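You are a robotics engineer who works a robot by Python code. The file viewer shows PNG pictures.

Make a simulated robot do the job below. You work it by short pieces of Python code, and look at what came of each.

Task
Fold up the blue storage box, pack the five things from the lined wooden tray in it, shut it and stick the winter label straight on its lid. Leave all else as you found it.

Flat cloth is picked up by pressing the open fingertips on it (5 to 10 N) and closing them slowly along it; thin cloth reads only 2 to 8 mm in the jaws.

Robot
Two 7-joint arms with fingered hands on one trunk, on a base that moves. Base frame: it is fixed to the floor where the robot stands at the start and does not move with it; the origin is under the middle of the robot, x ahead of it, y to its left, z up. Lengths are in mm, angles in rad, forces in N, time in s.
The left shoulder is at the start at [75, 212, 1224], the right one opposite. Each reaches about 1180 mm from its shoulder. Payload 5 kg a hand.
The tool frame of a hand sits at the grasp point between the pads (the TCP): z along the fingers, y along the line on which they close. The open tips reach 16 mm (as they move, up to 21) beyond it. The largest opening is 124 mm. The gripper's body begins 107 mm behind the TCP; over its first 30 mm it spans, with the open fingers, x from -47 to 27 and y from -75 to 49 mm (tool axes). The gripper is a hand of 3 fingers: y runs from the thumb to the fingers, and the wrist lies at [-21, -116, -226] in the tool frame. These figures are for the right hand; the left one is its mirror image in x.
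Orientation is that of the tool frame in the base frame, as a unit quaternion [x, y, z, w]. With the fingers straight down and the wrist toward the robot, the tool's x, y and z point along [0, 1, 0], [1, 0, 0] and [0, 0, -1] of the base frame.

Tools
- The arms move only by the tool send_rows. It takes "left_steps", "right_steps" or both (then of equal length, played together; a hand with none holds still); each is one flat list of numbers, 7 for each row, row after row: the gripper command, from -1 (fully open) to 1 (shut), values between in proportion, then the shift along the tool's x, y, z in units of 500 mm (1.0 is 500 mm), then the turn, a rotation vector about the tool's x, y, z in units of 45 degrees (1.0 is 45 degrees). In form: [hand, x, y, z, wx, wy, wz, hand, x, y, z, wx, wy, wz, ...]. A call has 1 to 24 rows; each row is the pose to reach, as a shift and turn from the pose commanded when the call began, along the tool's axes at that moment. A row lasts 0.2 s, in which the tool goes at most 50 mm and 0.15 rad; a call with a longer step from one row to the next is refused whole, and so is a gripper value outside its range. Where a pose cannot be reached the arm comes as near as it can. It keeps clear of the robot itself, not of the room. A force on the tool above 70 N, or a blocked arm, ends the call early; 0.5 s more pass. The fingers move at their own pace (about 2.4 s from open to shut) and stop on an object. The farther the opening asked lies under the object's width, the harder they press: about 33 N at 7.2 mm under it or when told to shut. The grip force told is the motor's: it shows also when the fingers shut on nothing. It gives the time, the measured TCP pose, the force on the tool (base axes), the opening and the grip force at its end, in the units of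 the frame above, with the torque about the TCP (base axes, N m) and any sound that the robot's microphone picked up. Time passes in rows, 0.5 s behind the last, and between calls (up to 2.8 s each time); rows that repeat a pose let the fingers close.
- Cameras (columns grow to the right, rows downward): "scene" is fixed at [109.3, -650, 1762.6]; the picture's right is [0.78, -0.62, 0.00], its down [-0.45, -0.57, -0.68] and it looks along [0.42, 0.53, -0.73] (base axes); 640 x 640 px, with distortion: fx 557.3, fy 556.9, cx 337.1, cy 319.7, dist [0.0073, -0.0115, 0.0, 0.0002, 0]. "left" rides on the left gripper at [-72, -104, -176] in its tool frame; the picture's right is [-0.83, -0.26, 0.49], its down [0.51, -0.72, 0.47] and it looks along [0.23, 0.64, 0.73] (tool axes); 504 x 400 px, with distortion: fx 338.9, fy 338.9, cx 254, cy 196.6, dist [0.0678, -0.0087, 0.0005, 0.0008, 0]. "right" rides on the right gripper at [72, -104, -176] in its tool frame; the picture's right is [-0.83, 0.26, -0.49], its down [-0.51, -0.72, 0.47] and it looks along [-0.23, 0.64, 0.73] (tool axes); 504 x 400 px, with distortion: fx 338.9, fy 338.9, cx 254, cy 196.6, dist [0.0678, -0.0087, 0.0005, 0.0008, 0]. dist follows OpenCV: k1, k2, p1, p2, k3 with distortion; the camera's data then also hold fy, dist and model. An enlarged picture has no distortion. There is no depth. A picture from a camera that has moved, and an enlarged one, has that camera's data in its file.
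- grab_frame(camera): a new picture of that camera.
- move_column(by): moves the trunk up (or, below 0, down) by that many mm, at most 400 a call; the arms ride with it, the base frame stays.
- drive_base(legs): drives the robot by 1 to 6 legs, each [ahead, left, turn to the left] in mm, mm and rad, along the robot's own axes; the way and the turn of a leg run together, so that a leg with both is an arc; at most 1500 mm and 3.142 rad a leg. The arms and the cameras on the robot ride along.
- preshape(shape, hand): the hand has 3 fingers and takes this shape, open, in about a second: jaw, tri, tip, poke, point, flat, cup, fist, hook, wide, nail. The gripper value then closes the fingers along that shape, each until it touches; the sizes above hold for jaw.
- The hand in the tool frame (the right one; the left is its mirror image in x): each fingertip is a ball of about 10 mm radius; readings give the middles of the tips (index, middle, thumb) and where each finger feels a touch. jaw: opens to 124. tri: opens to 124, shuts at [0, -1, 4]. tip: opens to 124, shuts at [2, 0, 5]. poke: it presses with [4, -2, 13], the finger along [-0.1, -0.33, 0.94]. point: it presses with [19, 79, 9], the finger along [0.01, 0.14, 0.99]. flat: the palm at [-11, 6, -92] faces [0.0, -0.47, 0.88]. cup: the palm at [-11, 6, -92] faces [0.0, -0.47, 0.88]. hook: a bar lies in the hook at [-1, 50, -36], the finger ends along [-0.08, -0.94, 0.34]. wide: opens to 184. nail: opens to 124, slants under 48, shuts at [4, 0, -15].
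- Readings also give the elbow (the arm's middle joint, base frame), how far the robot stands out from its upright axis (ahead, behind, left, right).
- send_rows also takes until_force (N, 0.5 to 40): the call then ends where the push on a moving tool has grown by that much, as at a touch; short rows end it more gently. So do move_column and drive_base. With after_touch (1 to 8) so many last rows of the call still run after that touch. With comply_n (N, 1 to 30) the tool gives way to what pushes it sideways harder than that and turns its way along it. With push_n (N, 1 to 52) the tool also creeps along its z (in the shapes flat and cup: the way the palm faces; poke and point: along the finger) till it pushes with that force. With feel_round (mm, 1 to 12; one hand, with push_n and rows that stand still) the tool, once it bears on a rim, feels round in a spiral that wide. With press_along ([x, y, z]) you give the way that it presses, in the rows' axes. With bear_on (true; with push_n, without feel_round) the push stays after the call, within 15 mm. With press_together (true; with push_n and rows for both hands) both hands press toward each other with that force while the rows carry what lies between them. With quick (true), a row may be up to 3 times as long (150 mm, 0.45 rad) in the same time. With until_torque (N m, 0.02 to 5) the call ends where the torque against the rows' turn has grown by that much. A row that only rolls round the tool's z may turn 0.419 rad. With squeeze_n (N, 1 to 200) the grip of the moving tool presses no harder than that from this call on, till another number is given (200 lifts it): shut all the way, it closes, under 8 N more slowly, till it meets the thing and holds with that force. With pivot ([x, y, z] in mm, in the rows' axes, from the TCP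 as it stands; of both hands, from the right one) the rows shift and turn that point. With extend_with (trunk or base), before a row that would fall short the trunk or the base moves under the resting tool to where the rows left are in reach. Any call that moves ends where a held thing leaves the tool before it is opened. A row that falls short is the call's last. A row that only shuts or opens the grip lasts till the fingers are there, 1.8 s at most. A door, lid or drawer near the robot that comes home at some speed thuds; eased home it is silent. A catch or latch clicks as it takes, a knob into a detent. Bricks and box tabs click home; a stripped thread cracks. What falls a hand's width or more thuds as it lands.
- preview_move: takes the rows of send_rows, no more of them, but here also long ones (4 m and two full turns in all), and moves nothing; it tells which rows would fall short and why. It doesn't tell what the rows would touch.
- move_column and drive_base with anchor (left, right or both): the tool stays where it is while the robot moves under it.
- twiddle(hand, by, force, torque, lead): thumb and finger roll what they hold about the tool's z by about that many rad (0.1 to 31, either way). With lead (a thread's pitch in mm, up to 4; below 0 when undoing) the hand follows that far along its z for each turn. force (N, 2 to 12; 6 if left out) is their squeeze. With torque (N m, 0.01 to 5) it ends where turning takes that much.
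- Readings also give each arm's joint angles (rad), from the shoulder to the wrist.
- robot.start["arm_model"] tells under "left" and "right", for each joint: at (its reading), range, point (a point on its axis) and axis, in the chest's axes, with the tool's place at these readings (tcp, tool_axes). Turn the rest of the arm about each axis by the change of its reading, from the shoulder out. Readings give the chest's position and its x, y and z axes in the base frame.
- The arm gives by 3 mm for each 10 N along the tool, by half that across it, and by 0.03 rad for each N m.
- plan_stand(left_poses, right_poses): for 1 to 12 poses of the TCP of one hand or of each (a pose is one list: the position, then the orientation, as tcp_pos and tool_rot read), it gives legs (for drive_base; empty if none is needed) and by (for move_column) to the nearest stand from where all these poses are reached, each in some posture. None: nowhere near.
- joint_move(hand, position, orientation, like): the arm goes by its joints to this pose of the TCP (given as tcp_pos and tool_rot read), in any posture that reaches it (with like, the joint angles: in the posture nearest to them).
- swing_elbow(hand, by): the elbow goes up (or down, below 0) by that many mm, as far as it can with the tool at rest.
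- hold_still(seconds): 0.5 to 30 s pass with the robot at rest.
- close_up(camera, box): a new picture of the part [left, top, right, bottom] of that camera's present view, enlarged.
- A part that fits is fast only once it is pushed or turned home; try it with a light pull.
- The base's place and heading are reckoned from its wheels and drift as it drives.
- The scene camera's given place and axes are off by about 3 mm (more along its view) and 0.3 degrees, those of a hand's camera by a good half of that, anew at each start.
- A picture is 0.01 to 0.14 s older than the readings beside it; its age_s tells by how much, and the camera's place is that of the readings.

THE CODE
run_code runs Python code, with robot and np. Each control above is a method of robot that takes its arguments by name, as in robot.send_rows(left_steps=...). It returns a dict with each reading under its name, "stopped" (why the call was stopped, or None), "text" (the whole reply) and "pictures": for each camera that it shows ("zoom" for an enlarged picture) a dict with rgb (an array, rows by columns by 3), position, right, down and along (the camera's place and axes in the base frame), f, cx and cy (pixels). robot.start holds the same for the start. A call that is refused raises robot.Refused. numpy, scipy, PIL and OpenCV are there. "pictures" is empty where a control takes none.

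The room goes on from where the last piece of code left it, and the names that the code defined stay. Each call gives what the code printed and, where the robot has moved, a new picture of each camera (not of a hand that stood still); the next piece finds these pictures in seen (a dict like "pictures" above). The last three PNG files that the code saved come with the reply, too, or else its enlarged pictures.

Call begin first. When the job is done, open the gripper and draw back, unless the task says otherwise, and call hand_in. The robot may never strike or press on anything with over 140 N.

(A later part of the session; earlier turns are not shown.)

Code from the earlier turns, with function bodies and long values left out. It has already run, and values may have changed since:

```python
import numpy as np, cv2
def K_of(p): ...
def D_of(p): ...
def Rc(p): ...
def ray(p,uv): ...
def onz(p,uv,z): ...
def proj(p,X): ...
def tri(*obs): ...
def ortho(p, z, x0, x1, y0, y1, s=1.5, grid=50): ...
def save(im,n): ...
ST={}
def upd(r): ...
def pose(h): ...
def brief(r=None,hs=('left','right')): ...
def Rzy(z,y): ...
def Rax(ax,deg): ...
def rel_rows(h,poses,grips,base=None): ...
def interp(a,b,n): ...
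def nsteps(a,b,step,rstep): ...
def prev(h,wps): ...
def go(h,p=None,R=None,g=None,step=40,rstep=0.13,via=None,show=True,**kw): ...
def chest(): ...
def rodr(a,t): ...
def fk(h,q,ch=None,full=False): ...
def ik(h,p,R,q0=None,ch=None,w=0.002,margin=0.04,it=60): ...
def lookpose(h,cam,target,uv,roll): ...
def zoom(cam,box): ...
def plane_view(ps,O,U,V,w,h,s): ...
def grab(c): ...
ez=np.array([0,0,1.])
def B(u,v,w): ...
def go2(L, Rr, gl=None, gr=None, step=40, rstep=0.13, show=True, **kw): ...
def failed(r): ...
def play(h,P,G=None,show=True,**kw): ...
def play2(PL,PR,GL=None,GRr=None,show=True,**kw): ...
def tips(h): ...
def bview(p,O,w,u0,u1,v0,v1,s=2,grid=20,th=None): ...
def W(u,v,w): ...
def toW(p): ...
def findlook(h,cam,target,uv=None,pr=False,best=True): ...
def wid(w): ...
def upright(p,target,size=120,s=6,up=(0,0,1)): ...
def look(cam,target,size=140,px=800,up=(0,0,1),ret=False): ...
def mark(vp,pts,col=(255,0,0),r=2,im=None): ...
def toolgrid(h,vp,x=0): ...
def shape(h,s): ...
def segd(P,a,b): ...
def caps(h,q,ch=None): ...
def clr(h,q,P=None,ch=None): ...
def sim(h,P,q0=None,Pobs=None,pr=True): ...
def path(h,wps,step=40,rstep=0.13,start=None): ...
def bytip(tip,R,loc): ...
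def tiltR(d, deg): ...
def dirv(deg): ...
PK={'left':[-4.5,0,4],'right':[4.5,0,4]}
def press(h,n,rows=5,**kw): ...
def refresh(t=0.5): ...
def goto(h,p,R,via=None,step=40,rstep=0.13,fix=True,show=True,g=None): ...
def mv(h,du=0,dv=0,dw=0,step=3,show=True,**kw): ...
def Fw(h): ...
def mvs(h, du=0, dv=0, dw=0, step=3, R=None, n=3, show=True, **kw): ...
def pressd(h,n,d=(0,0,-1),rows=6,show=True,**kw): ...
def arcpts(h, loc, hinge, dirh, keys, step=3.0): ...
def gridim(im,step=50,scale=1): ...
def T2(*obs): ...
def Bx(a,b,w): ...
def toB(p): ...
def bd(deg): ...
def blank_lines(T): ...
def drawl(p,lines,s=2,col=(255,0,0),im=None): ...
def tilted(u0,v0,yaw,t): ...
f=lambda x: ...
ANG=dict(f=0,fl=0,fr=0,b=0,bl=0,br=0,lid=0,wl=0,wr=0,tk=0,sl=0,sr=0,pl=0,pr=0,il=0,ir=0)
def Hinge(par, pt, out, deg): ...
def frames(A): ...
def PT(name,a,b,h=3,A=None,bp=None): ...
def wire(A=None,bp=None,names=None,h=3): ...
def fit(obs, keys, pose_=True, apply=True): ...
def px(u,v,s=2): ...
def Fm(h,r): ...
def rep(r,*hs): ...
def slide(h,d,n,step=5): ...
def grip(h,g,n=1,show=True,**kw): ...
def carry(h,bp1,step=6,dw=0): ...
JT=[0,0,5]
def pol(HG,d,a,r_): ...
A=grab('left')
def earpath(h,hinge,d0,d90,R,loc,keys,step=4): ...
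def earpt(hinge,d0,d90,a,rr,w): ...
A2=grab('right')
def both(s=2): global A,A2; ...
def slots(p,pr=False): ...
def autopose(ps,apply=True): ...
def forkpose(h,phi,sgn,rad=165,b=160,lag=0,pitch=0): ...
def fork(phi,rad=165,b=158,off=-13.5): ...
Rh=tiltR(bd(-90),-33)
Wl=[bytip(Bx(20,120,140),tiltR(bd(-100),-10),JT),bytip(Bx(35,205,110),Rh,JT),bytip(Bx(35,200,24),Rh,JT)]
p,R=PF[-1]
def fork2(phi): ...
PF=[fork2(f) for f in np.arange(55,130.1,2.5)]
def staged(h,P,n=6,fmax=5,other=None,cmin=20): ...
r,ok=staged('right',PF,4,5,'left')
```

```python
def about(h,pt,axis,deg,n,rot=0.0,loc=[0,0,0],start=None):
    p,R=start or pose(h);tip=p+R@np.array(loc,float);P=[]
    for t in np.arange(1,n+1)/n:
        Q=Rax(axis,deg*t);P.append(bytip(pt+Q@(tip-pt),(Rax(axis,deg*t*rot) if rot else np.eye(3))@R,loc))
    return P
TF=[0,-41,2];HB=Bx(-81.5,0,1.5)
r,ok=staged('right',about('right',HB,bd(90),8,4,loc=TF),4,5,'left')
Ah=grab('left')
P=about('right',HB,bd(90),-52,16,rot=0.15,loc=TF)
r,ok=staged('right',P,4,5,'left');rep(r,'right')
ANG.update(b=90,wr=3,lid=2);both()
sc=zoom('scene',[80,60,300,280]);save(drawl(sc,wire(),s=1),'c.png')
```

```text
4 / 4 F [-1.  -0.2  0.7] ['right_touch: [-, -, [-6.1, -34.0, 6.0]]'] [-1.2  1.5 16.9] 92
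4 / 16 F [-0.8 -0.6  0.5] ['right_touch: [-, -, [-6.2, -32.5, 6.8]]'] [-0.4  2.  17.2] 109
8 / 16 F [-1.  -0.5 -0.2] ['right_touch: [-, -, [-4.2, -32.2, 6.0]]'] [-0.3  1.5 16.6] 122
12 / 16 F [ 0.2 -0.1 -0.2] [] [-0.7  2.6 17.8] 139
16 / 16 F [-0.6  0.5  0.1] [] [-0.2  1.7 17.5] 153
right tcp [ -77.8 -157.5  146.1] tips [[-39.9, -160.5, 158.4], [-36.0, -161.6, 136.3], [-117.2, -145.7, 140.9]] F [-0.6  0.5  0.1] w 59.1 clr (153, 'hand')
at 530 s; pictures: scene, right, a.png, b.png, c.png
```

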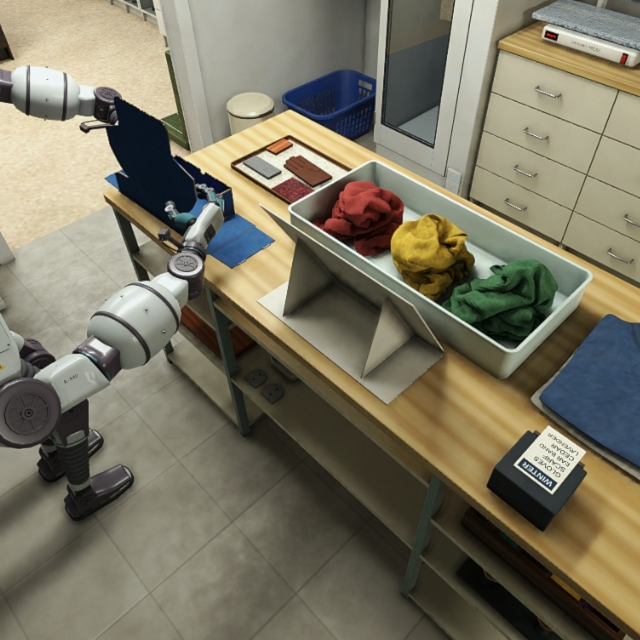

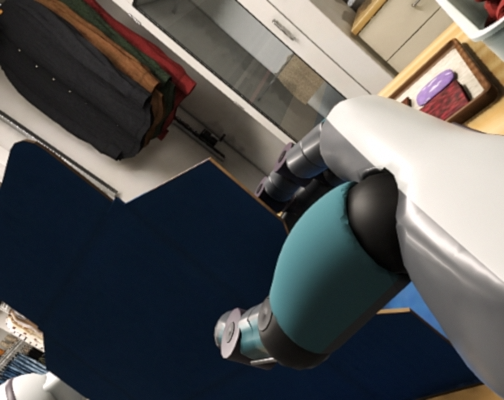

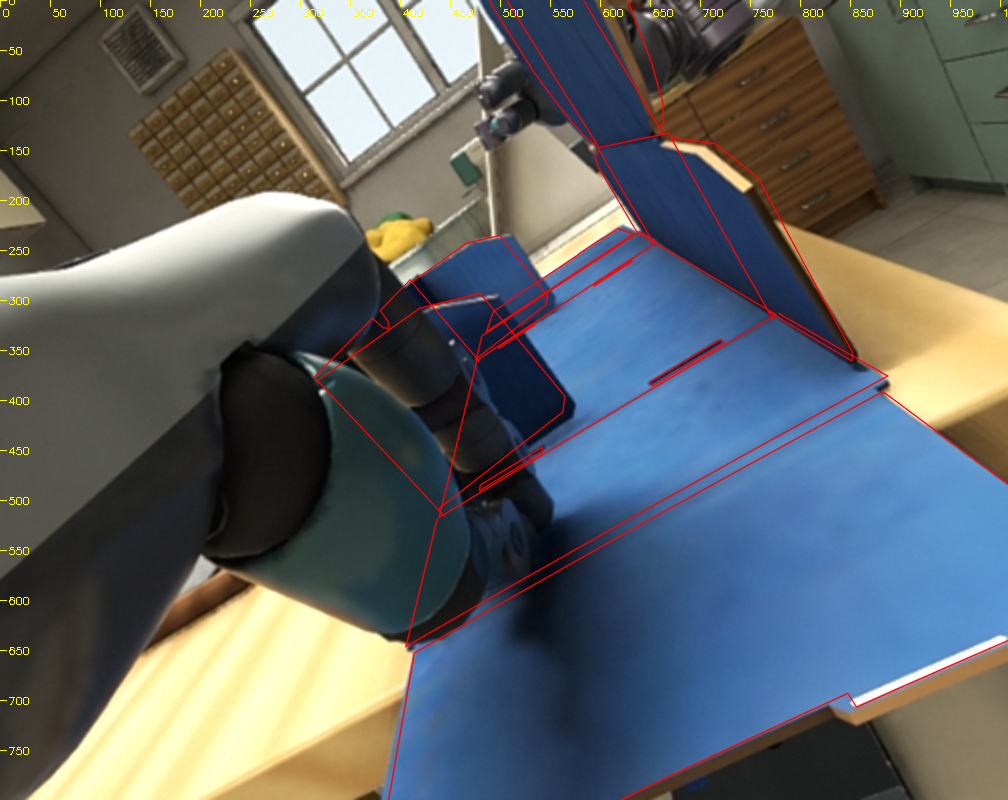

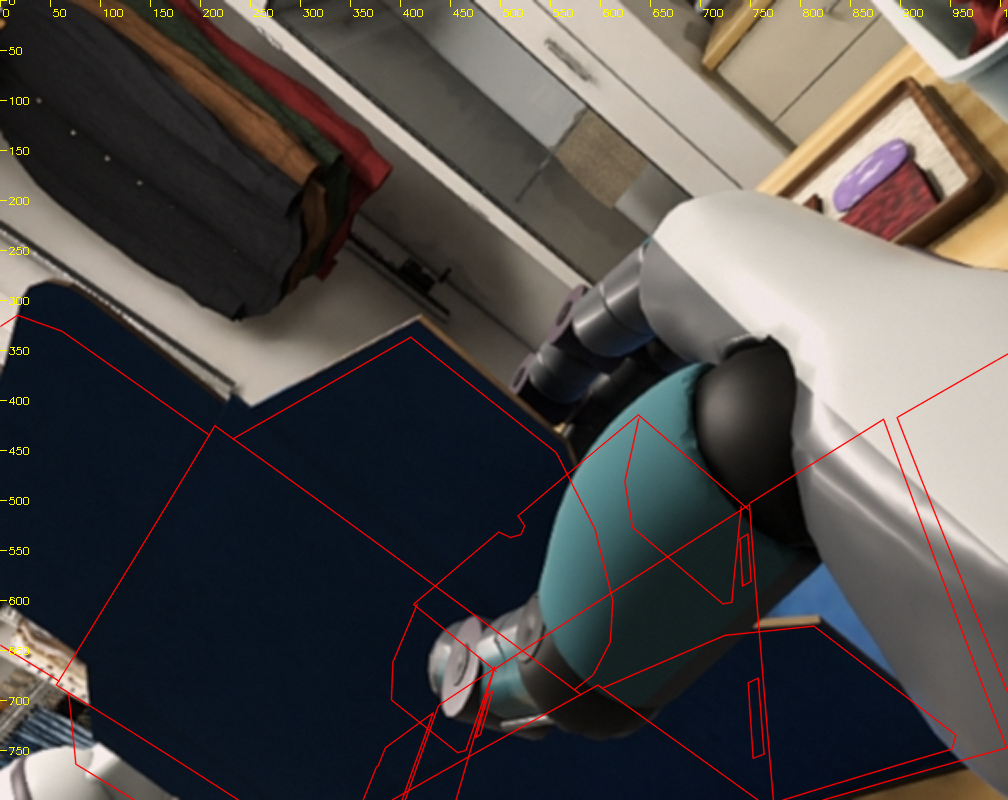

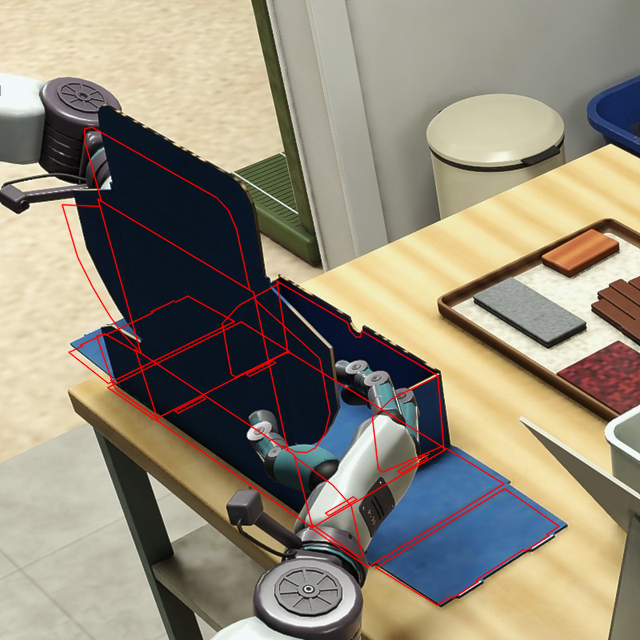

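```python
r=mvs('right',du=-48,step=4)
r=mvs('right',du=18,step=6,show=False)
r=mvs('right',du=-25,dv=-85,step=20)
r=mvs('left',dw=110,dv=25,step=25,show=False)
v=findlook('left',Bx(60,330,330),Bx(-20,0,60));print(toB(v[0]),v[1][:,2],v[1][:,1])
r=goto('left',*v,fix=False)
ANG.update(b=86,wr=0,lid=1);both();autopose([A],apply=False)
```

```text
right tcp [-128.3 -153.4  146.5] tips [[-90.4, -156.3, 158.7], [-86.5, -157.4, 136.6], [-167.7, -141.7, 141.4]] F [-0.1  0.1 -0.3] w 59.4 clr (178, 'hand')
right tcp [-139.1 -239.9  146.8] tips [[-101.1, -242.9, 159.0], [-97.3, -243.9, 136.9], [-178.5, -228.2, 141.7]] F [-0.1 -0.4  0.1] w 59.2 clr (117, 'hand')
[110.36 170.24 192.46] [-0.04 -0.33 -0.94] [ 0.11 -0.94  0.33]
left tcp [112.6 171.3 190.9] tips [[104.6, 161.5, 189.7], [126.9, 164.0, 187.2], [114.7, 171.9, 189.9]] F [-0.4  0.3 -0.2] w 0.0 clr (619, 'hand')
autopose [10.3 82.7  1.8] slots [0 2] res [ 0.6  0.  -0.6 -0. ]
at 541 s; pictures: scene, right, left, a.png, b.png
```

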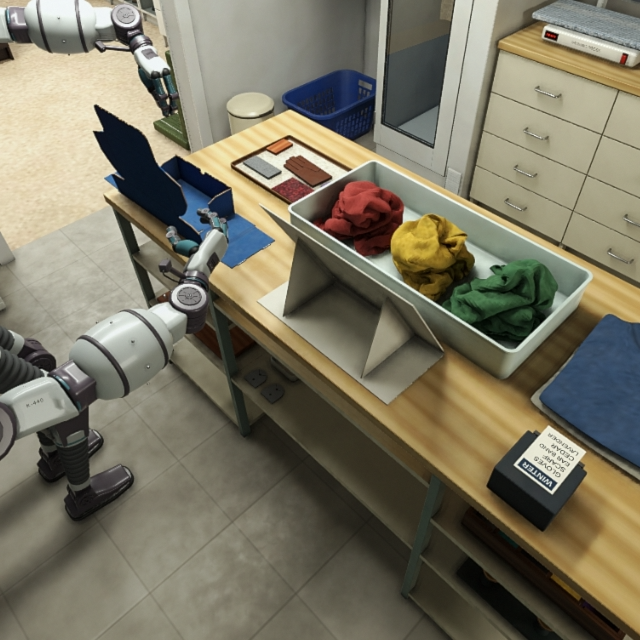

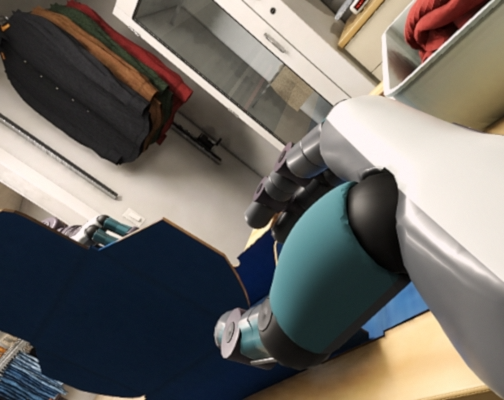

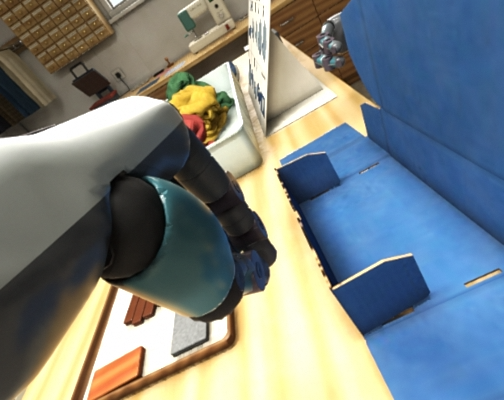

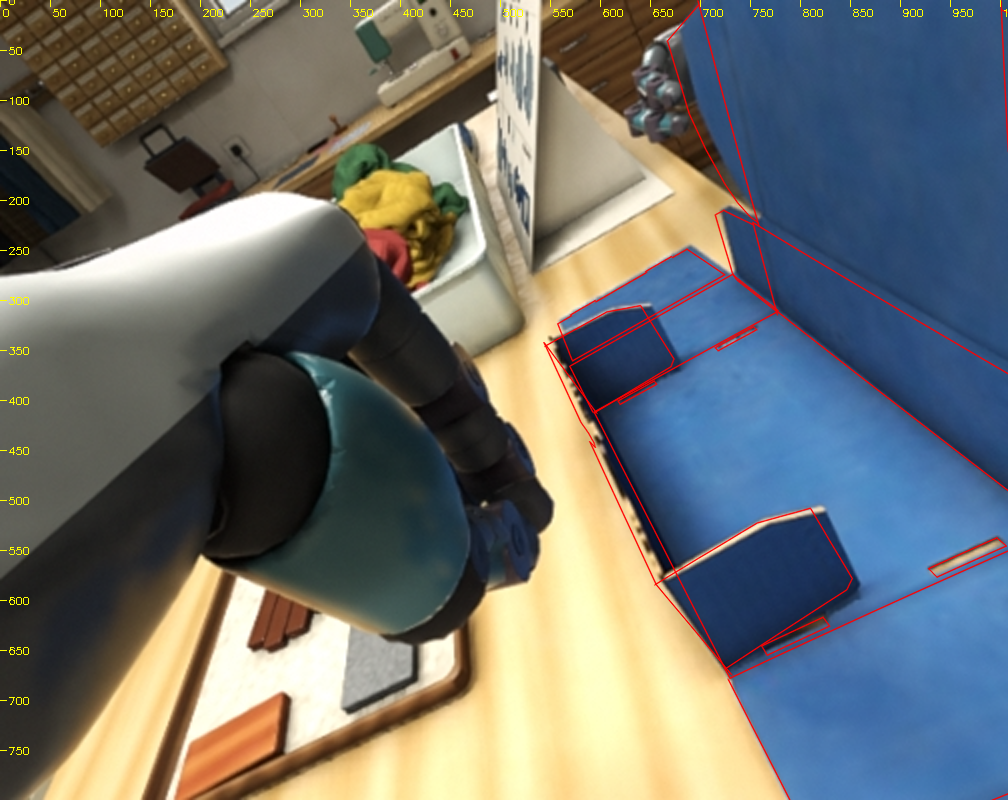

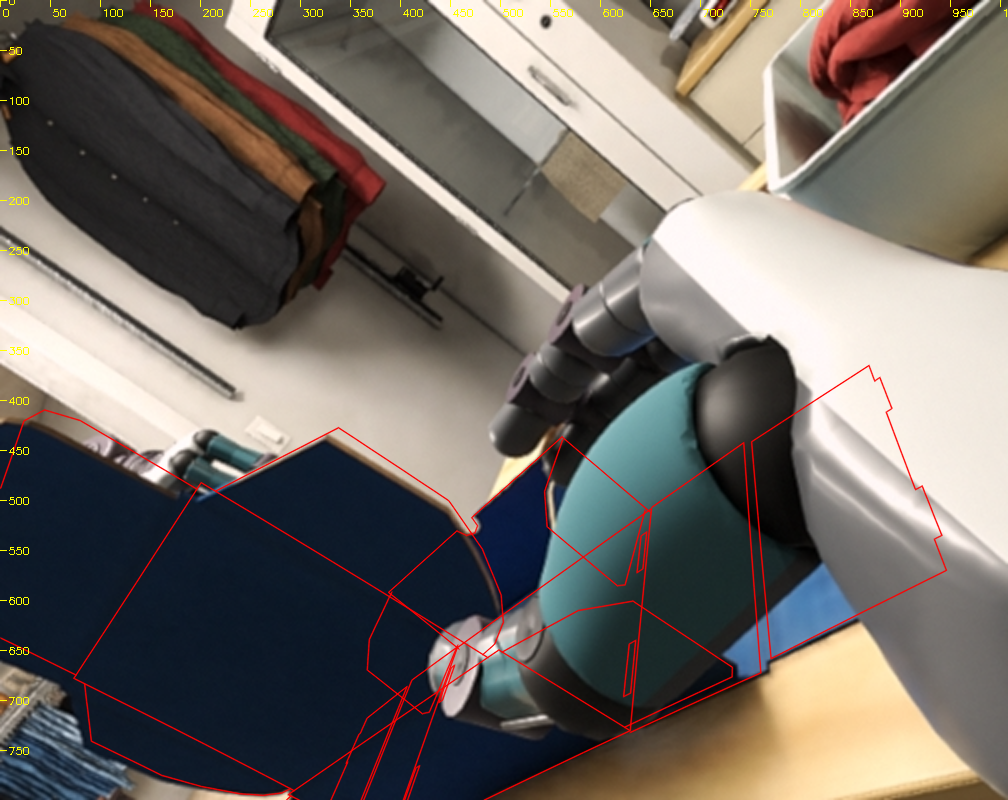

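```python
fit([(A,'base',(-27,122),px(932,573)),(A,'base',(-60,122),px(1001,542)),(A,'base',(-27,-122),px(716,348)),(A,'base',(-60,-122),px(755,327)),(A,'ir',(-74,-296),px(690,246)),(A,'ir',(74,-296),px(560,320)),
 (A,'base',(27,122),px(827,621)),(A,'f',(164,125,0),px(663,579)),(A,'f',(164,-125,0),px(553,343)),(A,'b',(-164,-125),px(757,226)),(A,'br',(-147,-201),px(719,213)),(A2,'sr',(-82.5,-210),px(768,672)),(A2,'wr',(-289,-190,0),px(327,438)),(A2,'f',(164,-11,0),px(478,517))],['f','b','lid'])
Rh=tiltR(bd(-135),0)
Wl=[bytip(Bx(10,60,150),Rh,JT),bytip(Bx(-5,20,130),Rh,JT),bytip(Bx(-10,20,60),Rh,JT),bytip(Bx(-34,20,23),Rh,JT)]
sim('left',path('left',Wl))
p,R=Wl[-1]
for n,l in(('mcp idx',[-14,45,-95]),('mcp mid',[22,42,-98]),('pip idx',[-10,33,-38]),('pip mid',[16,36,-40]),('cam',[-72,-104,-176]),('wrist',[21,-116,-226])): print(n,toB(p+R@np.array(l)))
```

```text
pose [13.1 84.2  2.7] {'f': 89.1, 'b': 85.0, 'lid': 0.8} res mm [-0.3 -1.4 -0.4 -1.3  0.5 -0.4  0.2 -0.4 -1.5  1.  -1.1  1.3 -1.2 -1.1 -1.3 -0.4 -3.5 -3.  -1.3 -4.  -1.2 -0.3 -4.4  1.8  2.3  1.3 -5.4  1.7]
left err 0.0 0.0 clear (409, 'hand') q [ 1.35  0.57 -1.55  1.56  1.84 -1.22 -1.47] elbow [ 343.6  1080.12 1164.37]
mcp idx [-75.72  -1.92 123.  ]
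mcp mid [-48.14 -25.25 126.  ]
pip idx [-64.41   3.74  66.  ]
pip mid [-48.14 -16.77  68.  ]
cam [-11.37 144.45 204.  ]
wrist [ 62.87  87.18 254.  ]
at 541 s; pictures: none, as the robot has not moved
```

```python
Wl[-1]=bytip(Bx(-36,20,23),Rh,JT)
r=goto('left',*Wl[-1],via=Wl[:-1],step=25)
r=pressd('left',22,bear_on=True,rows=8)
shape('right','poke')
def backear(h,a,rr=60,w=32):
    s=1 if h=='left' else -1
    HE=PT('b',-81.5-w,s*124.5,1.5);yaw=np.interp(a,[-25,0,60,116],[55,58,76,82])
    return bytip(earpt(HE,bd(90*s),bd(0),a,rr,w),tiltR(bd(-s*yaw),-50),PK[h])
p0,R0=backear('right',-22)
Wr=[(p0+B(-50,-60,70),R0),(p0+B(-25,-10,0),R0),(p0,R0)]
PE=[backear('right',a) for a in np.arange(-18,118.1,4)]
q=sim('right',path('right',Wr));sim('right',PE,q);print(prev('right',Wr+PE[::4]))
r=goto('right',*Wr[-1],via=Wr[:-1],step=25)
both()
```

```text
left tcp [-36.7  20.3  29.4] tips [[-48.3, 18.8, 24.4], [-29.7, 6.0, 25.2], [-34.5, 19.5, 28.9]] F [-0.3 -0.1 -0. ] w 0.0 clr (414, 'hand')
left tcp [-35.8  19.5  18.6] tips [[-46.4, 18.6, 14.2], [-28.8, 5.3, 14.3], [-33.0, 19.9, 17.4]] F [-1.1  0.6 14.7] w 0.0 clr (413, 'hand')
right err 0.0 0.0 clear (116, 'hand') q [-0.04  0.44  0.07  1.84  1.95 -0.96 -1.54] elbow [-13.88 172.51 925.4 ]
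right err 0.1 0.0 clear (36, 'wrist') q [ 0.4   0.43 -0.22  1.49  1.97 -1.31 -1.56] elbow [171.51 207.62 924.37]
every row is in reach
right fingertips at the last pose, as now bent (base frame): [[570.0, 556.0, 830.0], [590.0, 517.0, 865.0], [554.0, 528.0, 868.0]]
right tcp [-105.3 -186.7   33.2] tips [[-113.8, -188.5, 25.9], [-120.6, -232.2, 67.1], [-141.1, -200.0, 62.2]] F [-0.3  0.   0.1] w 0.0 clr (173, 'wrist')
at 555 s; pictures: scene, right, left, a.png, b.png
```

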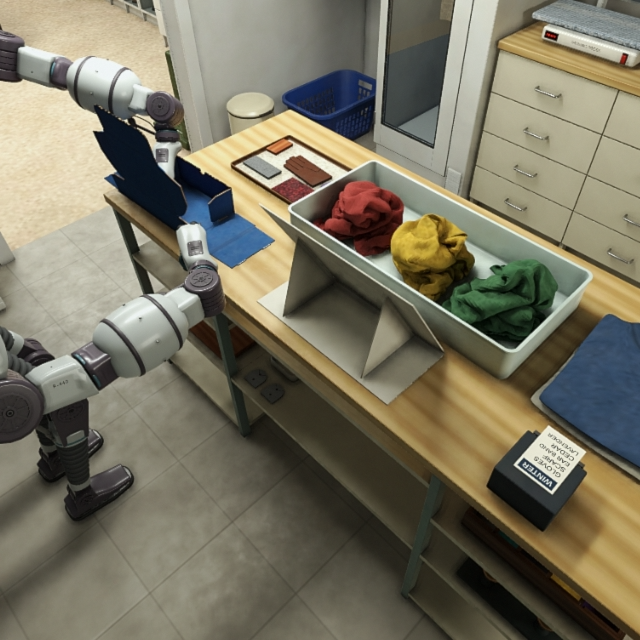

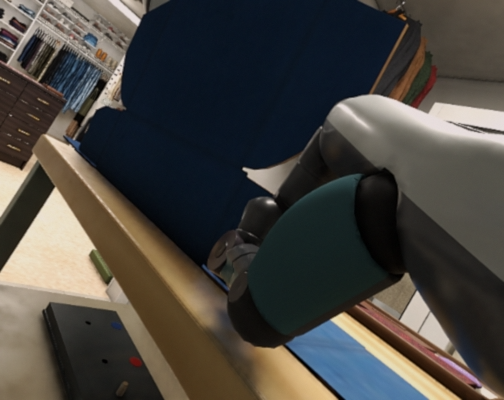

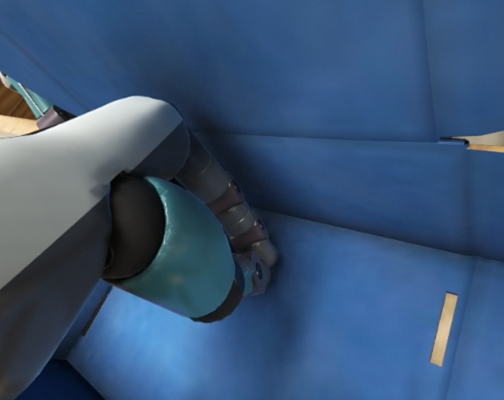

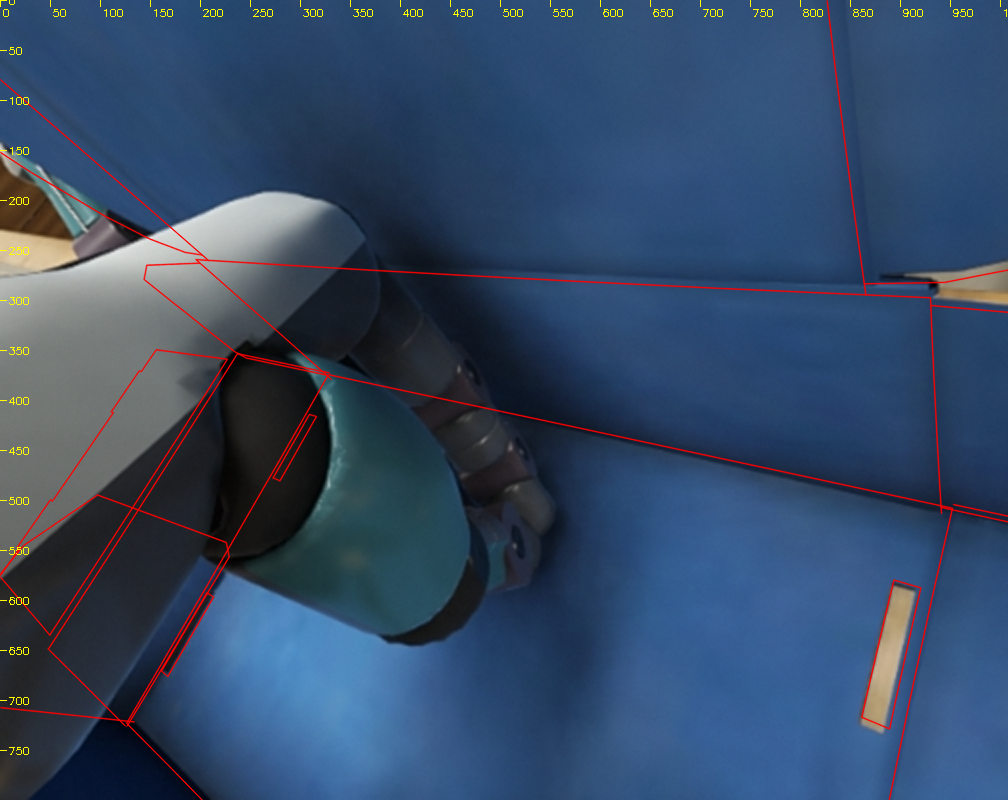

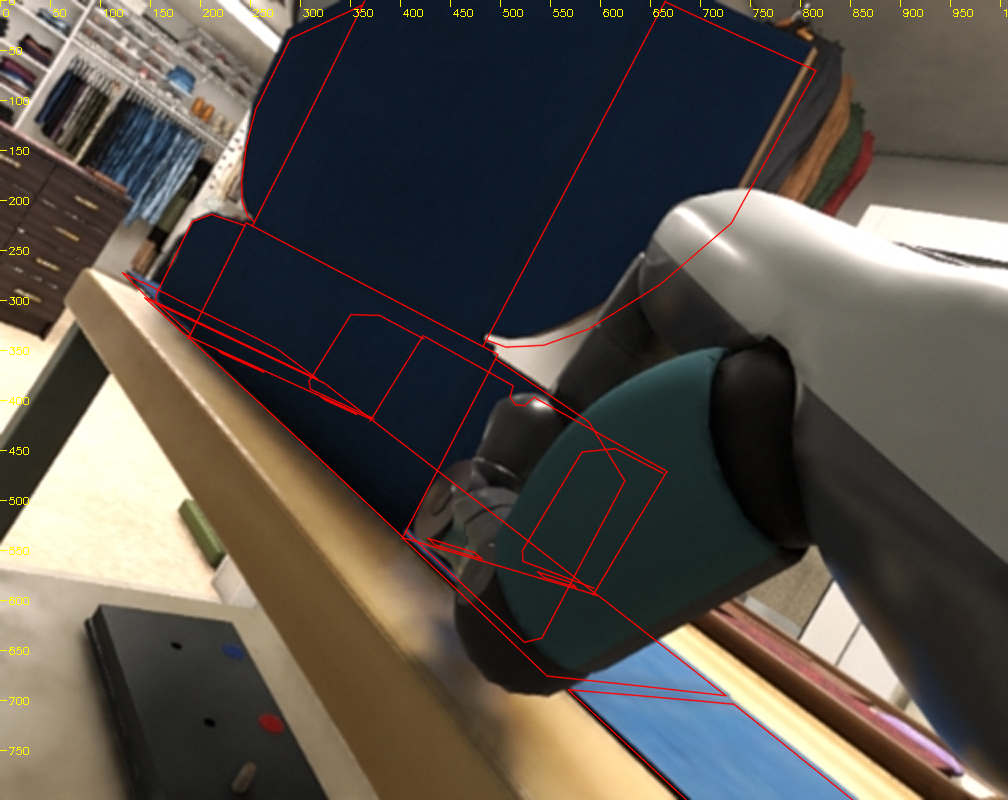

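```python
r=grip('right',-1,3,show=False);print(ST['right_fingertips'])
PKm=np.array(ST['right_fingertips'][0])
def backear(h,a,rr=60,w=30,loc=None):
    s=1 if h=='left' else -1
    HE=PT('b',-81.5-w,s*124.5,1.5);yaw=np.interp(a,[-25,0,60,116],[55,58,74,80])
    return bytip(earpt(HE,bd(90*s),bd(0),a,rr,w),tiltR(bd(-s*yaw),-50),PKm if loc is None else loc)
PE=[backear('right',a) for a in np.arange(-22,62.1,4)]
sim('right',PE)
r,ok=staged('right',PE,4,4.5,'left');rep(r,'right')
ANG['br']=72;both()
sc=zoom('scene',[130,130,290,290]);save(sc['rgb'],'c.png')
```

```text
[[6.7, -6.9, 0.9], [-13.1, -3.5, -57.1], [22.4, 3.1, -43.4]]
right err 0.1 0.0 clear (44, 'wrist') q [ 0.33  0.47 -0.13  1.53  2.   -1.24 -1.56] elbow [143.48 185.23 927.15]
4 / 22 F [-0.2 -0.5  0.2] ['right_touch: [-, [-17.9, 15.4, -26.7], -]'] [-3.2  0.2 21.1] 149
8 / 22 F [-1.1 -0.9  0.3] ['right_touch: [[-1.3, 4.5, 12.6], -, -]'] [-3.4  0.4 21.4] 127
12 / 22 F [-0.8 -0.8  0.1] ['right_touch: [[-3.3, 3.5, 13.0], -, -]'] [-3.3  0.5 21. ] 98
16 / 22 F [-0.6 -1.  -0.2] ['right_touch: [[0.0, 4.0, 14.3], -, -]'] [-3.1  0.3 21. ] 72
20 / 22 F [-0.3 -0.9 -0.3] ['right_touch: [[7.8, 5.2, 14.3], -, -]'] [-3.2  0.  21.2] 50
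22 / 22 F [ 0.1 -0.6  0. ] ['right_touch: [[7.8, 5.8, 15.6], -, -]'] [-2.7  0.6 21.3] 44
  > right_touch: [[7.8, 5.8, 15.6], -, -]
right tcp [ -24.6 -150.2   33.6] tips [[-27.4, -145.1, 32.1], [-24.4, -198.1, 67.4], [-44.1, -187.3, 62.3]] F [ 0.1 -0.6  0. ] w 0.0 clr (44, 'wrist')
at 566 s; pictures: scene, right, a.png, b.png, c.png
```

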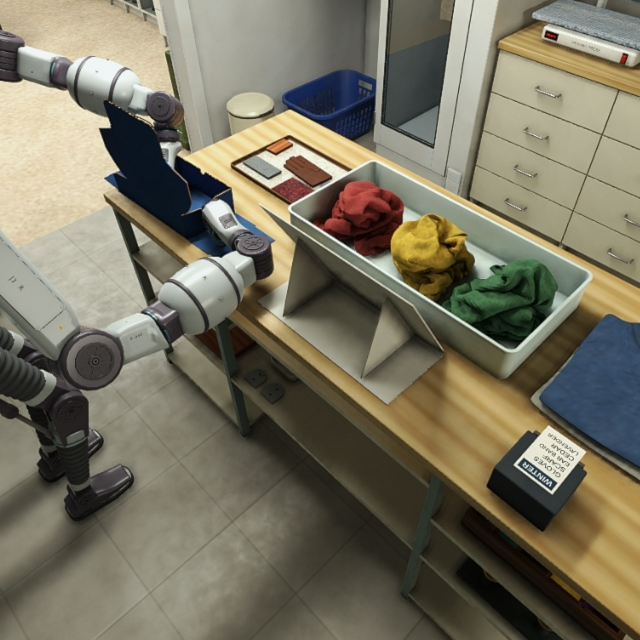

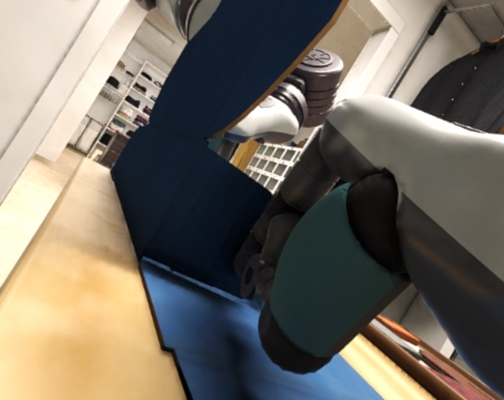

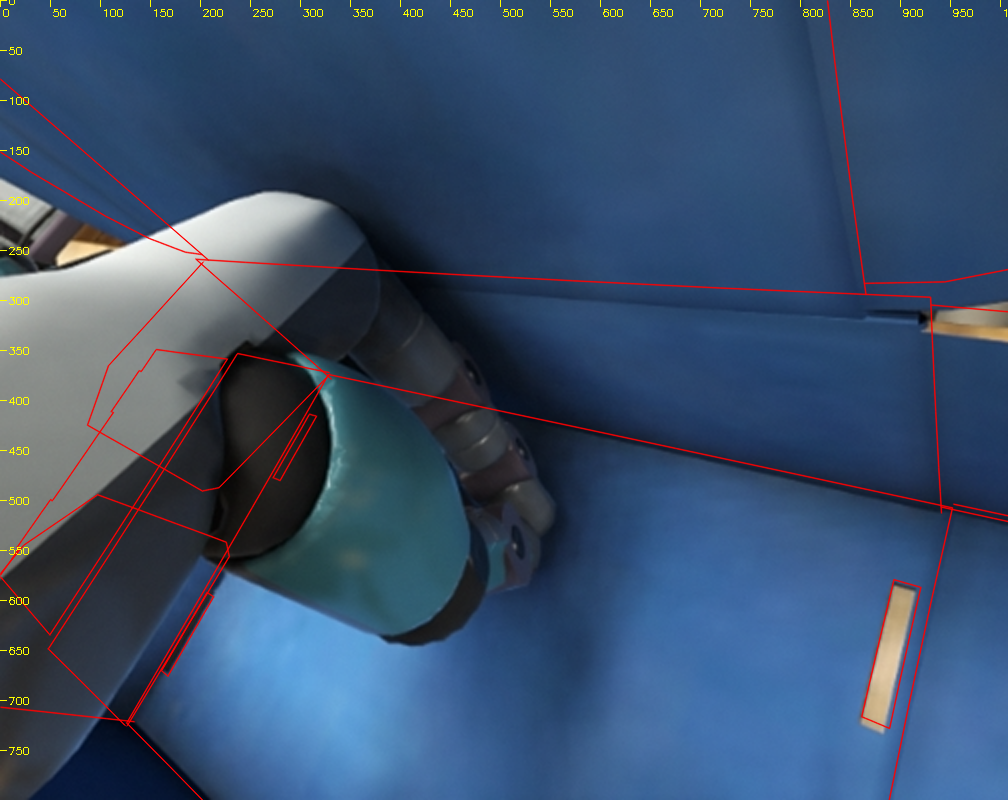

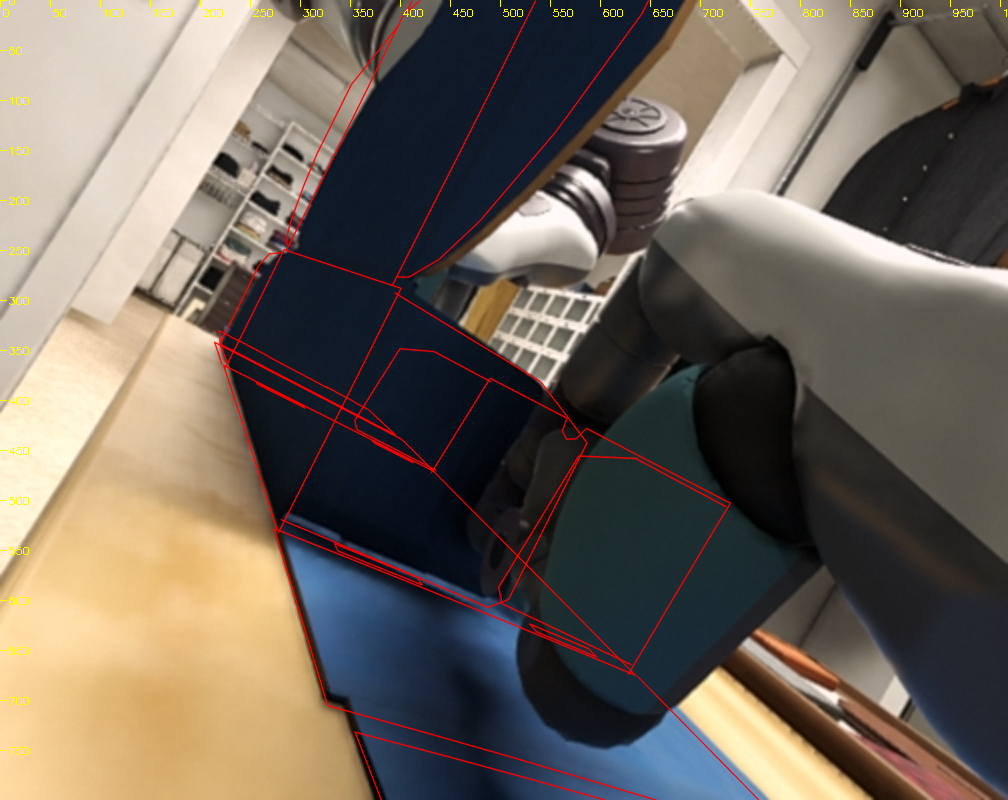

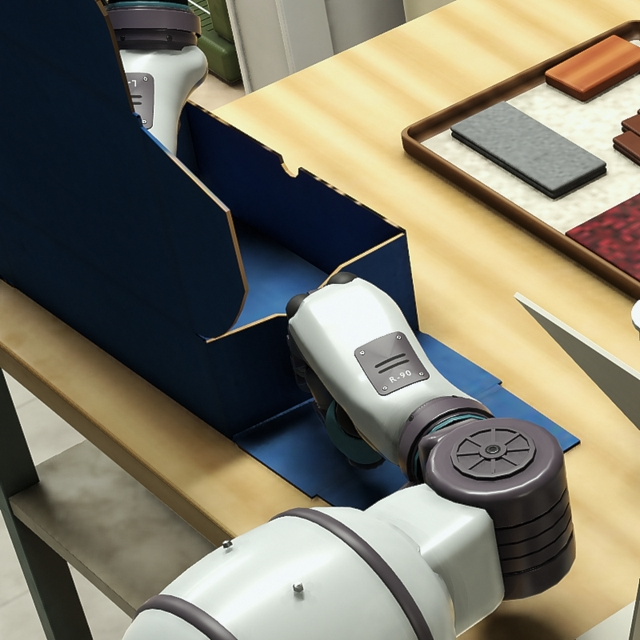

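```python
ANG['b']=89;print(ST['right_fingertips'])
PKm=np.array(ST['right_fingertips'][0])
PE=[backear('right',a,w=32) for a in np.arange(72,116.1,4)]
r,ok=staged('right',PE,4,4.5,'left');rep(r,'right')
Ah=grab('right')
if ok:
    PE=[backear('right',a,w=32) for a in np.arange(110,55,-6)]
    r,ok=staged('right',PE,10,4.5,'left')
    p,R=pose('right');r=goto('right',p+B(-25,-30,40),R,fix=False)
ANG['br']=90;both()
save(gridim(drawl(Ah,wire({**ANG,'br':128}))),'a.png')
sc=zoom('scene',[150,150,270,270]);save(sc['rgb'],'c.png')
```

```text
[[4.8, 1.2, 3.7], [-13.1, -3.5, -57.1], [8.8, -4.2, -49.9]]
4 / 12 F [ 0.1 -0.4 -0.1] ['right_touch: [[7.6, 5.9, 15.2], -, -]'] [-3.3  0.2 21. ] 40
8 / 12 F [ 0.2 -1.  -0.2] ['right_touch: [[8.1, 5.3, 14.7], -, -]'] [-3.2  0.6 21. ] 50
12 / 12 F [ 0.6 -1.1  0.4] ['right_touch: [[8.4, 6.1, 15.1], -, -]'] [-3.6  0.5 21.5] 60
  > right_touch: [[8.4, 6.1, 15.1], -, -]
right tcp [ -24.  -103.3   33.3] tips [[-27.8, -99.7, 31.2], [-19.1, -150.9, 67.3], [-40.1, -142.1, 62.5]] F [ 0.6 -1.1  0.4] w 0.0 clr (60, 'wrist')
10 / 10 F [0.5 0.  0.5] [] [-3.4  0.3 21.6] 50
right tcp [ -56.2 -189.6   72.9] tips [[-59.6, -185.5, 70.8], [-57.2, -237.4, 107.0], [-77.0, -226.1, 102.2]] F [-0.5 -0.6  0.4] w 0.0 clr (47, 'wrist')
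at 574 s; pictures: scene, right, b.png, a.png, c.png
```

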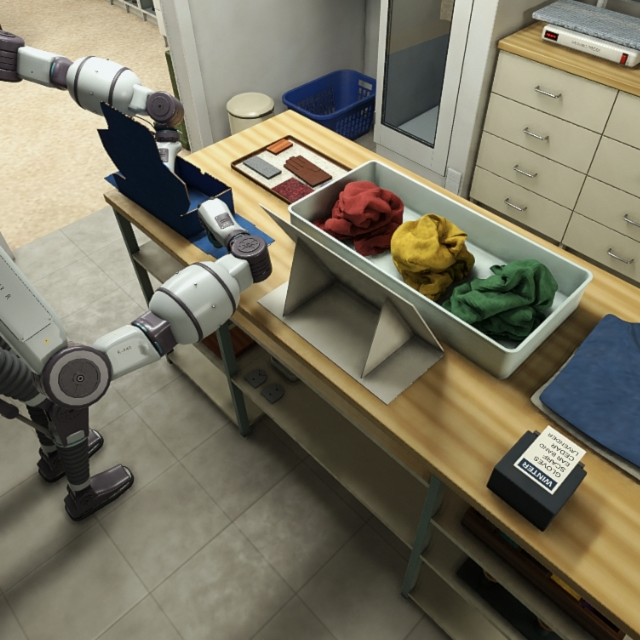

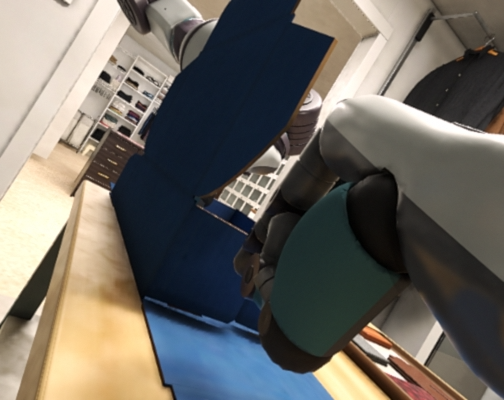

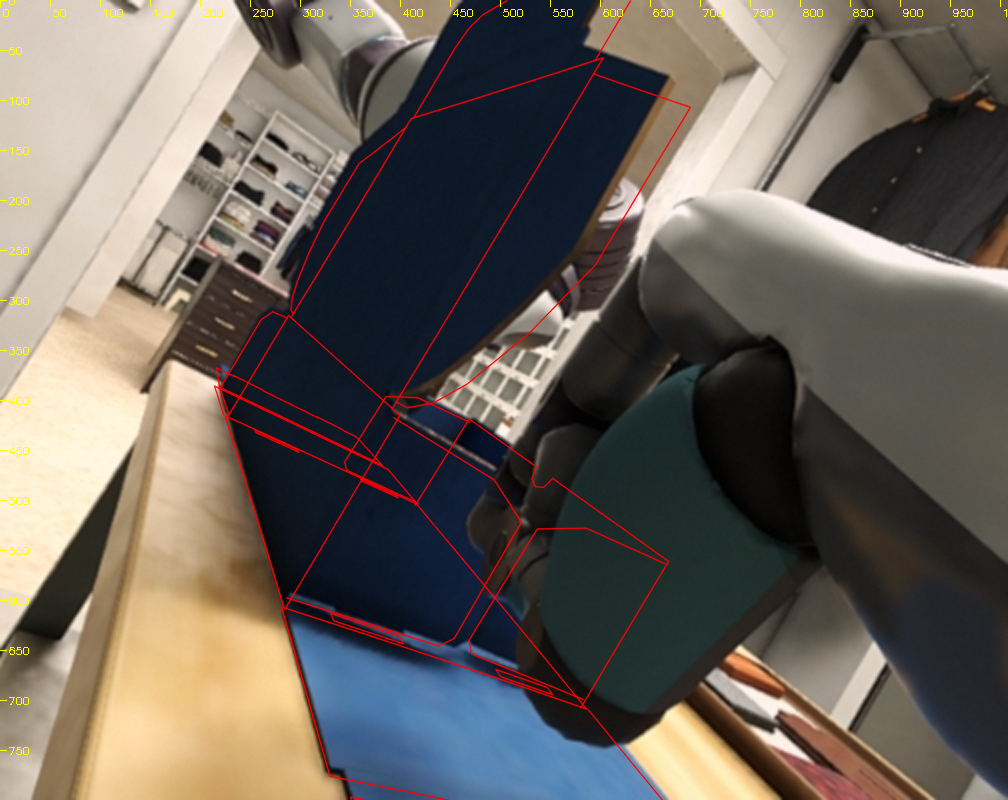

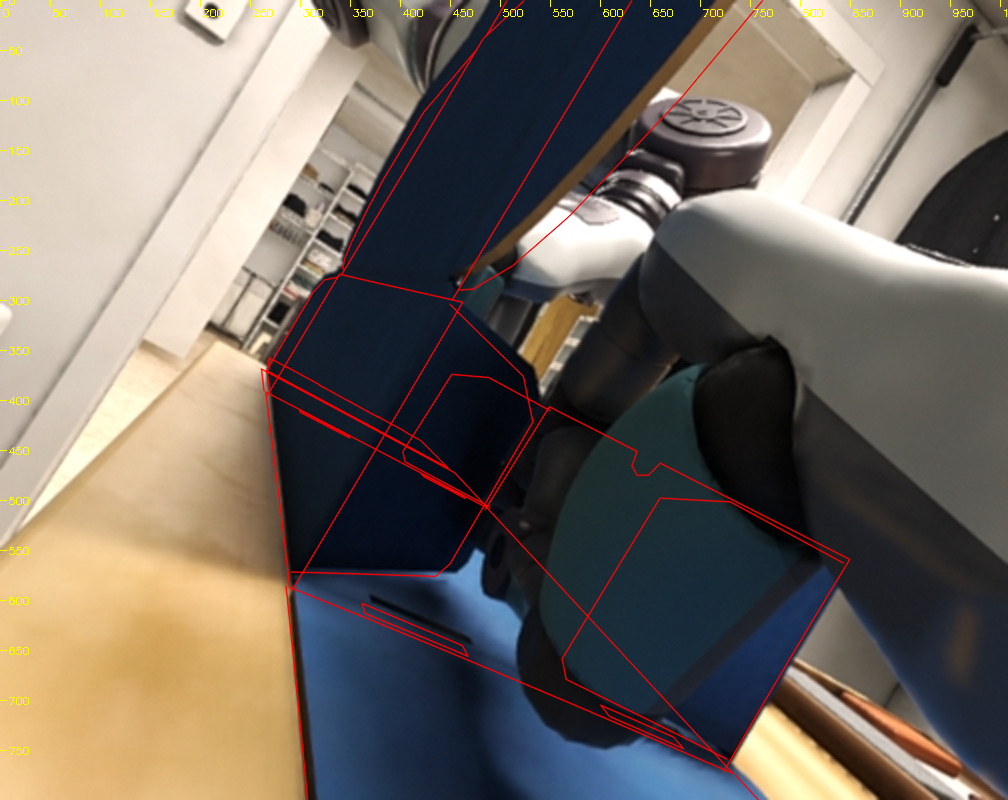

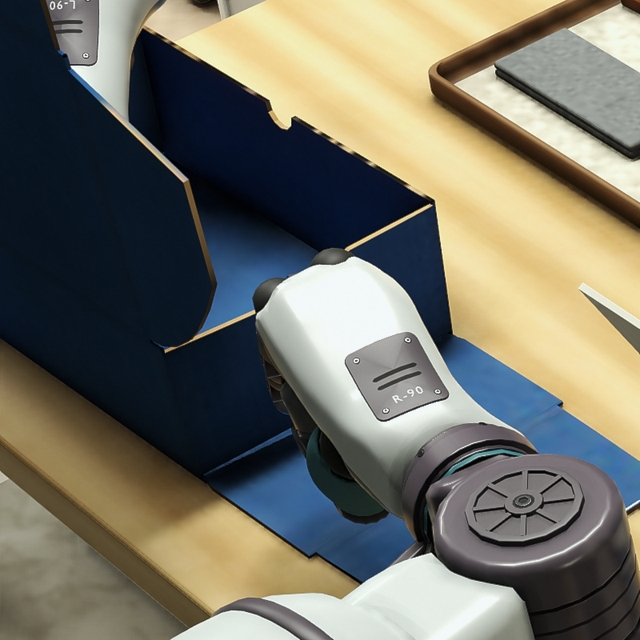

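```python
def boxpts(names=None,A_=None):
    out=[]
    for l in wire(A_,names=names):
        for i in range(len(l)-1): out+=list(np.linspace(l[i],l[i+1],int(np.linalg.norm(l[i+1]-l[i])/15)+2))
    for n,a0,a1 in(('lid',-170,-321),('tk',-330,-390)):
        if names is None or n in names: out+=[PT(n,a,b,A=A_) for a in np.linspace(a0,a1,6) for b in np.linspace(-105,105,9)]
    return np.array(out)
LIDN=['lid','tk','wl','wr']
r=mvs('left',dw=8,du=6,step=3,show=False)
r=mvs('left',dw=120,du=35,step=25,show=False)
r=goto('left',Bx(60,260,200),tiltR(bd(-90),-10),fix=False)
p,R=pose('right')
Wr=[(p+B(-40,-60,60),R),(Bx(-130,-290,230),tiltR(bd(45),-10))]
sim('right',path('right',Wr))
r=goto('right',*Wr[-1],via=Wr[:-1],fix=False);print(ST['right_joint angles'],ST['right_elbow'])
```

```text
left tcp [ 62.6 260.4 197. ] tips [[55.8, 251.7, 194.0], [77.7, 254.7, 193.6], [64.3, 262.5, 195.4]] F [ 0.1  0.3 -0.1] w 0.0 clr (678, 'hand')
right err 0.1 0.0 clear (48, 'wrist') q [-0.02  1.19  0.15  2.32  1.39 -0.92 -0.23] elbow [  89.73  -56.24 1176.28]
right tcp [-132.7 -292.5  233.3] tips [[-135.2, -288.7, 229.8], [-132.8, -311.4, 288.9], [-148.0, -295.1, 282.1]] F [ 0.  -0.1 -0.1] w 0.0 clr (136, 'hand')
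[-0.021, 1.178, 0.173, 2.318, 1.4, -0.948, -0.241] [85.4, -53.1, 1168.0]
at 584 s; pictures: scene, right, left
```

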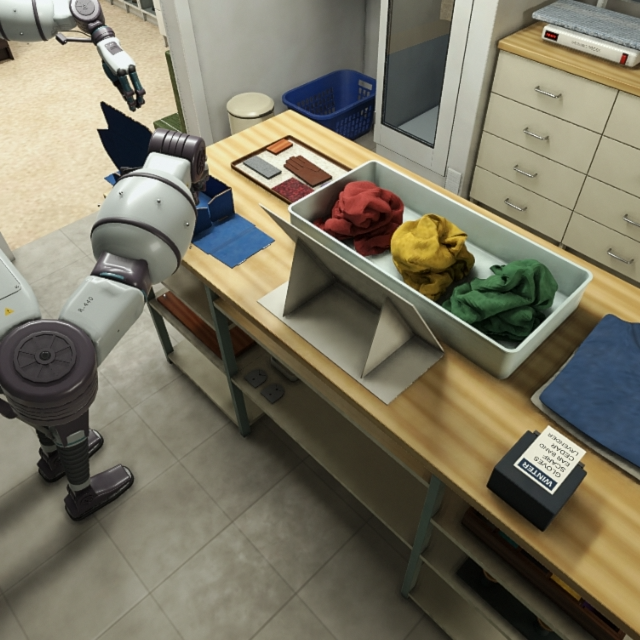

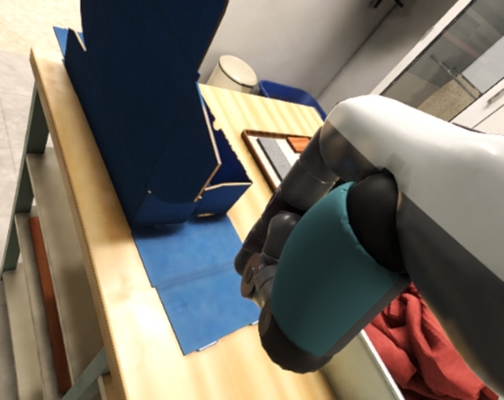

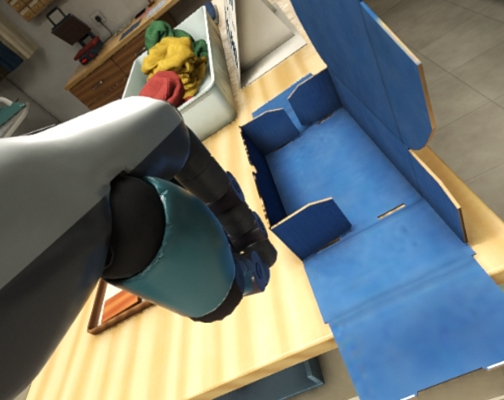

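```python
r=upd(robot.swing_elbow(hand='right',by=330));rep(r,'right');print(ST['right_joint angles'],ST['right_elbow'])
shape('right','jaw');r=grip('right',1,2,show=False)
both()
Rh=tiltR(bd(135),0)
Wr=[(Bx(-60,-290,240),tiltR(bd(70),0)),(Bx(30,-230,220),tiltR(bd(110),0)),bytip(Bx(10,-60,150),Rh,JT),bytip(Bx(-5,-20,130),Rh,JT),bytip(Bx(-10,-20,60),Rh,JT),bytip(Bx(-37,-20,23),Rh,JT)]
q=None;st=None
for w_ in Wr:
    P=path('right',[w_],start=st);sim('right',P,q,boxpts(LIDN));q=sim('right',P,q);st=w_
print(prev('right',Wr))
```

```text
right tcp [-131.7 -292.7  231.6] tips [[-134.1, -288.9, 228.1], [-131.5, -311.4, 287.2], [-146.7, -295.2, 280.4]] F [ 0.6 -0.5 -2.5] w 0.0 clr (134, 'hand')
[-0.642, 1.538, 0.571, 2.309, 1.478, -0.553, -0.168] [122.8, -84.7, 1330.4]
right err 0.0 0.0 clear (128, 'hand') q [-0.78  1.94  0.68  2.01  2.14 -0.67 -0.88] elbow [ 272.1   -25.72 1437.93]
right err 0.0 0.0 clear (129, 'hand') q [-0.78  1.94  0.68  2.01  2.14 -0.67 -0.88] elbow [ 272.1   -25.72 1437.93]
right err 0.0 0.0 clear (115, 'hand') q [-1.1   2.3   0.96  1.6   2.46 -1.08 -1.63] elbow [ 414.18   91.44 1420.52]
right err 0.0 0.0 clear (140, 'cam') q [-1.1   2.3   0.96  1.6   2.46 -1.08 -1.63] elbow [ 414.18   91.44 1420.52]
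right err 34.9 0.087 clear (21, 'hand') q [-1.13  2.55  0.92  1.68  2.47 -0.97 -1.82] elbow [ 475.25  192.72 1424.09]
right err 34.9 0.087 clear (164, 'cam') q [-1.13  2.55  0.92  1.68  2.47 -0.97 -1.82] elbow [ 475.25  192.72 1424.09]
right err 54.9 0.128 clear (-4, 'hand') q [-1.13  2.55  0.91  1.76  2.45 -0.86 -1.78] elbow [ 475.22  192.55 1423.8 ]
right err 54.9 0.128 clear (197, 'fore2') q [-1.13  2.55  0.91  1.76  2.45 -0.86 -1.78] elbow [ 475.22  192.55 1423.8 ]
right err 83.8 0.173 clear (-16, 'hand') q [-1.13  2.55  0.79  1.8   2.48 -0.72 -1.88] elbow [ 474.68  190.23 1420.46]
right err 83.8 0.173 clear (165, 'fore2') q [-1.13  2.55  0.79  1.8   2.48 -0.72 -1.88] elbow [ 474.68  190.23 1420.46]
right err 95.3 0.18 clear (-28, 'hand') q [-1.13  2.55  0.73  1.85  2.49 -0.64 -1.91] elbow [ 474.27  188.77 1418.68]
right err 95.3 0.18 clear (148, 'fore2') q [-1.13  2.55  0.73  1.85  2.49 -0.64 -1.91] elbow [ 474.27  188.77 1418.68]
every row is in reach
right fingertips at the last pose, as now bent (base frame): [[504.0, 667.0, 820.0], [554.0, 659.0, 820.0], [555.0, 638.0, 822.0]]
at 597 s; pictures: scene, right, a.png, b.png
```

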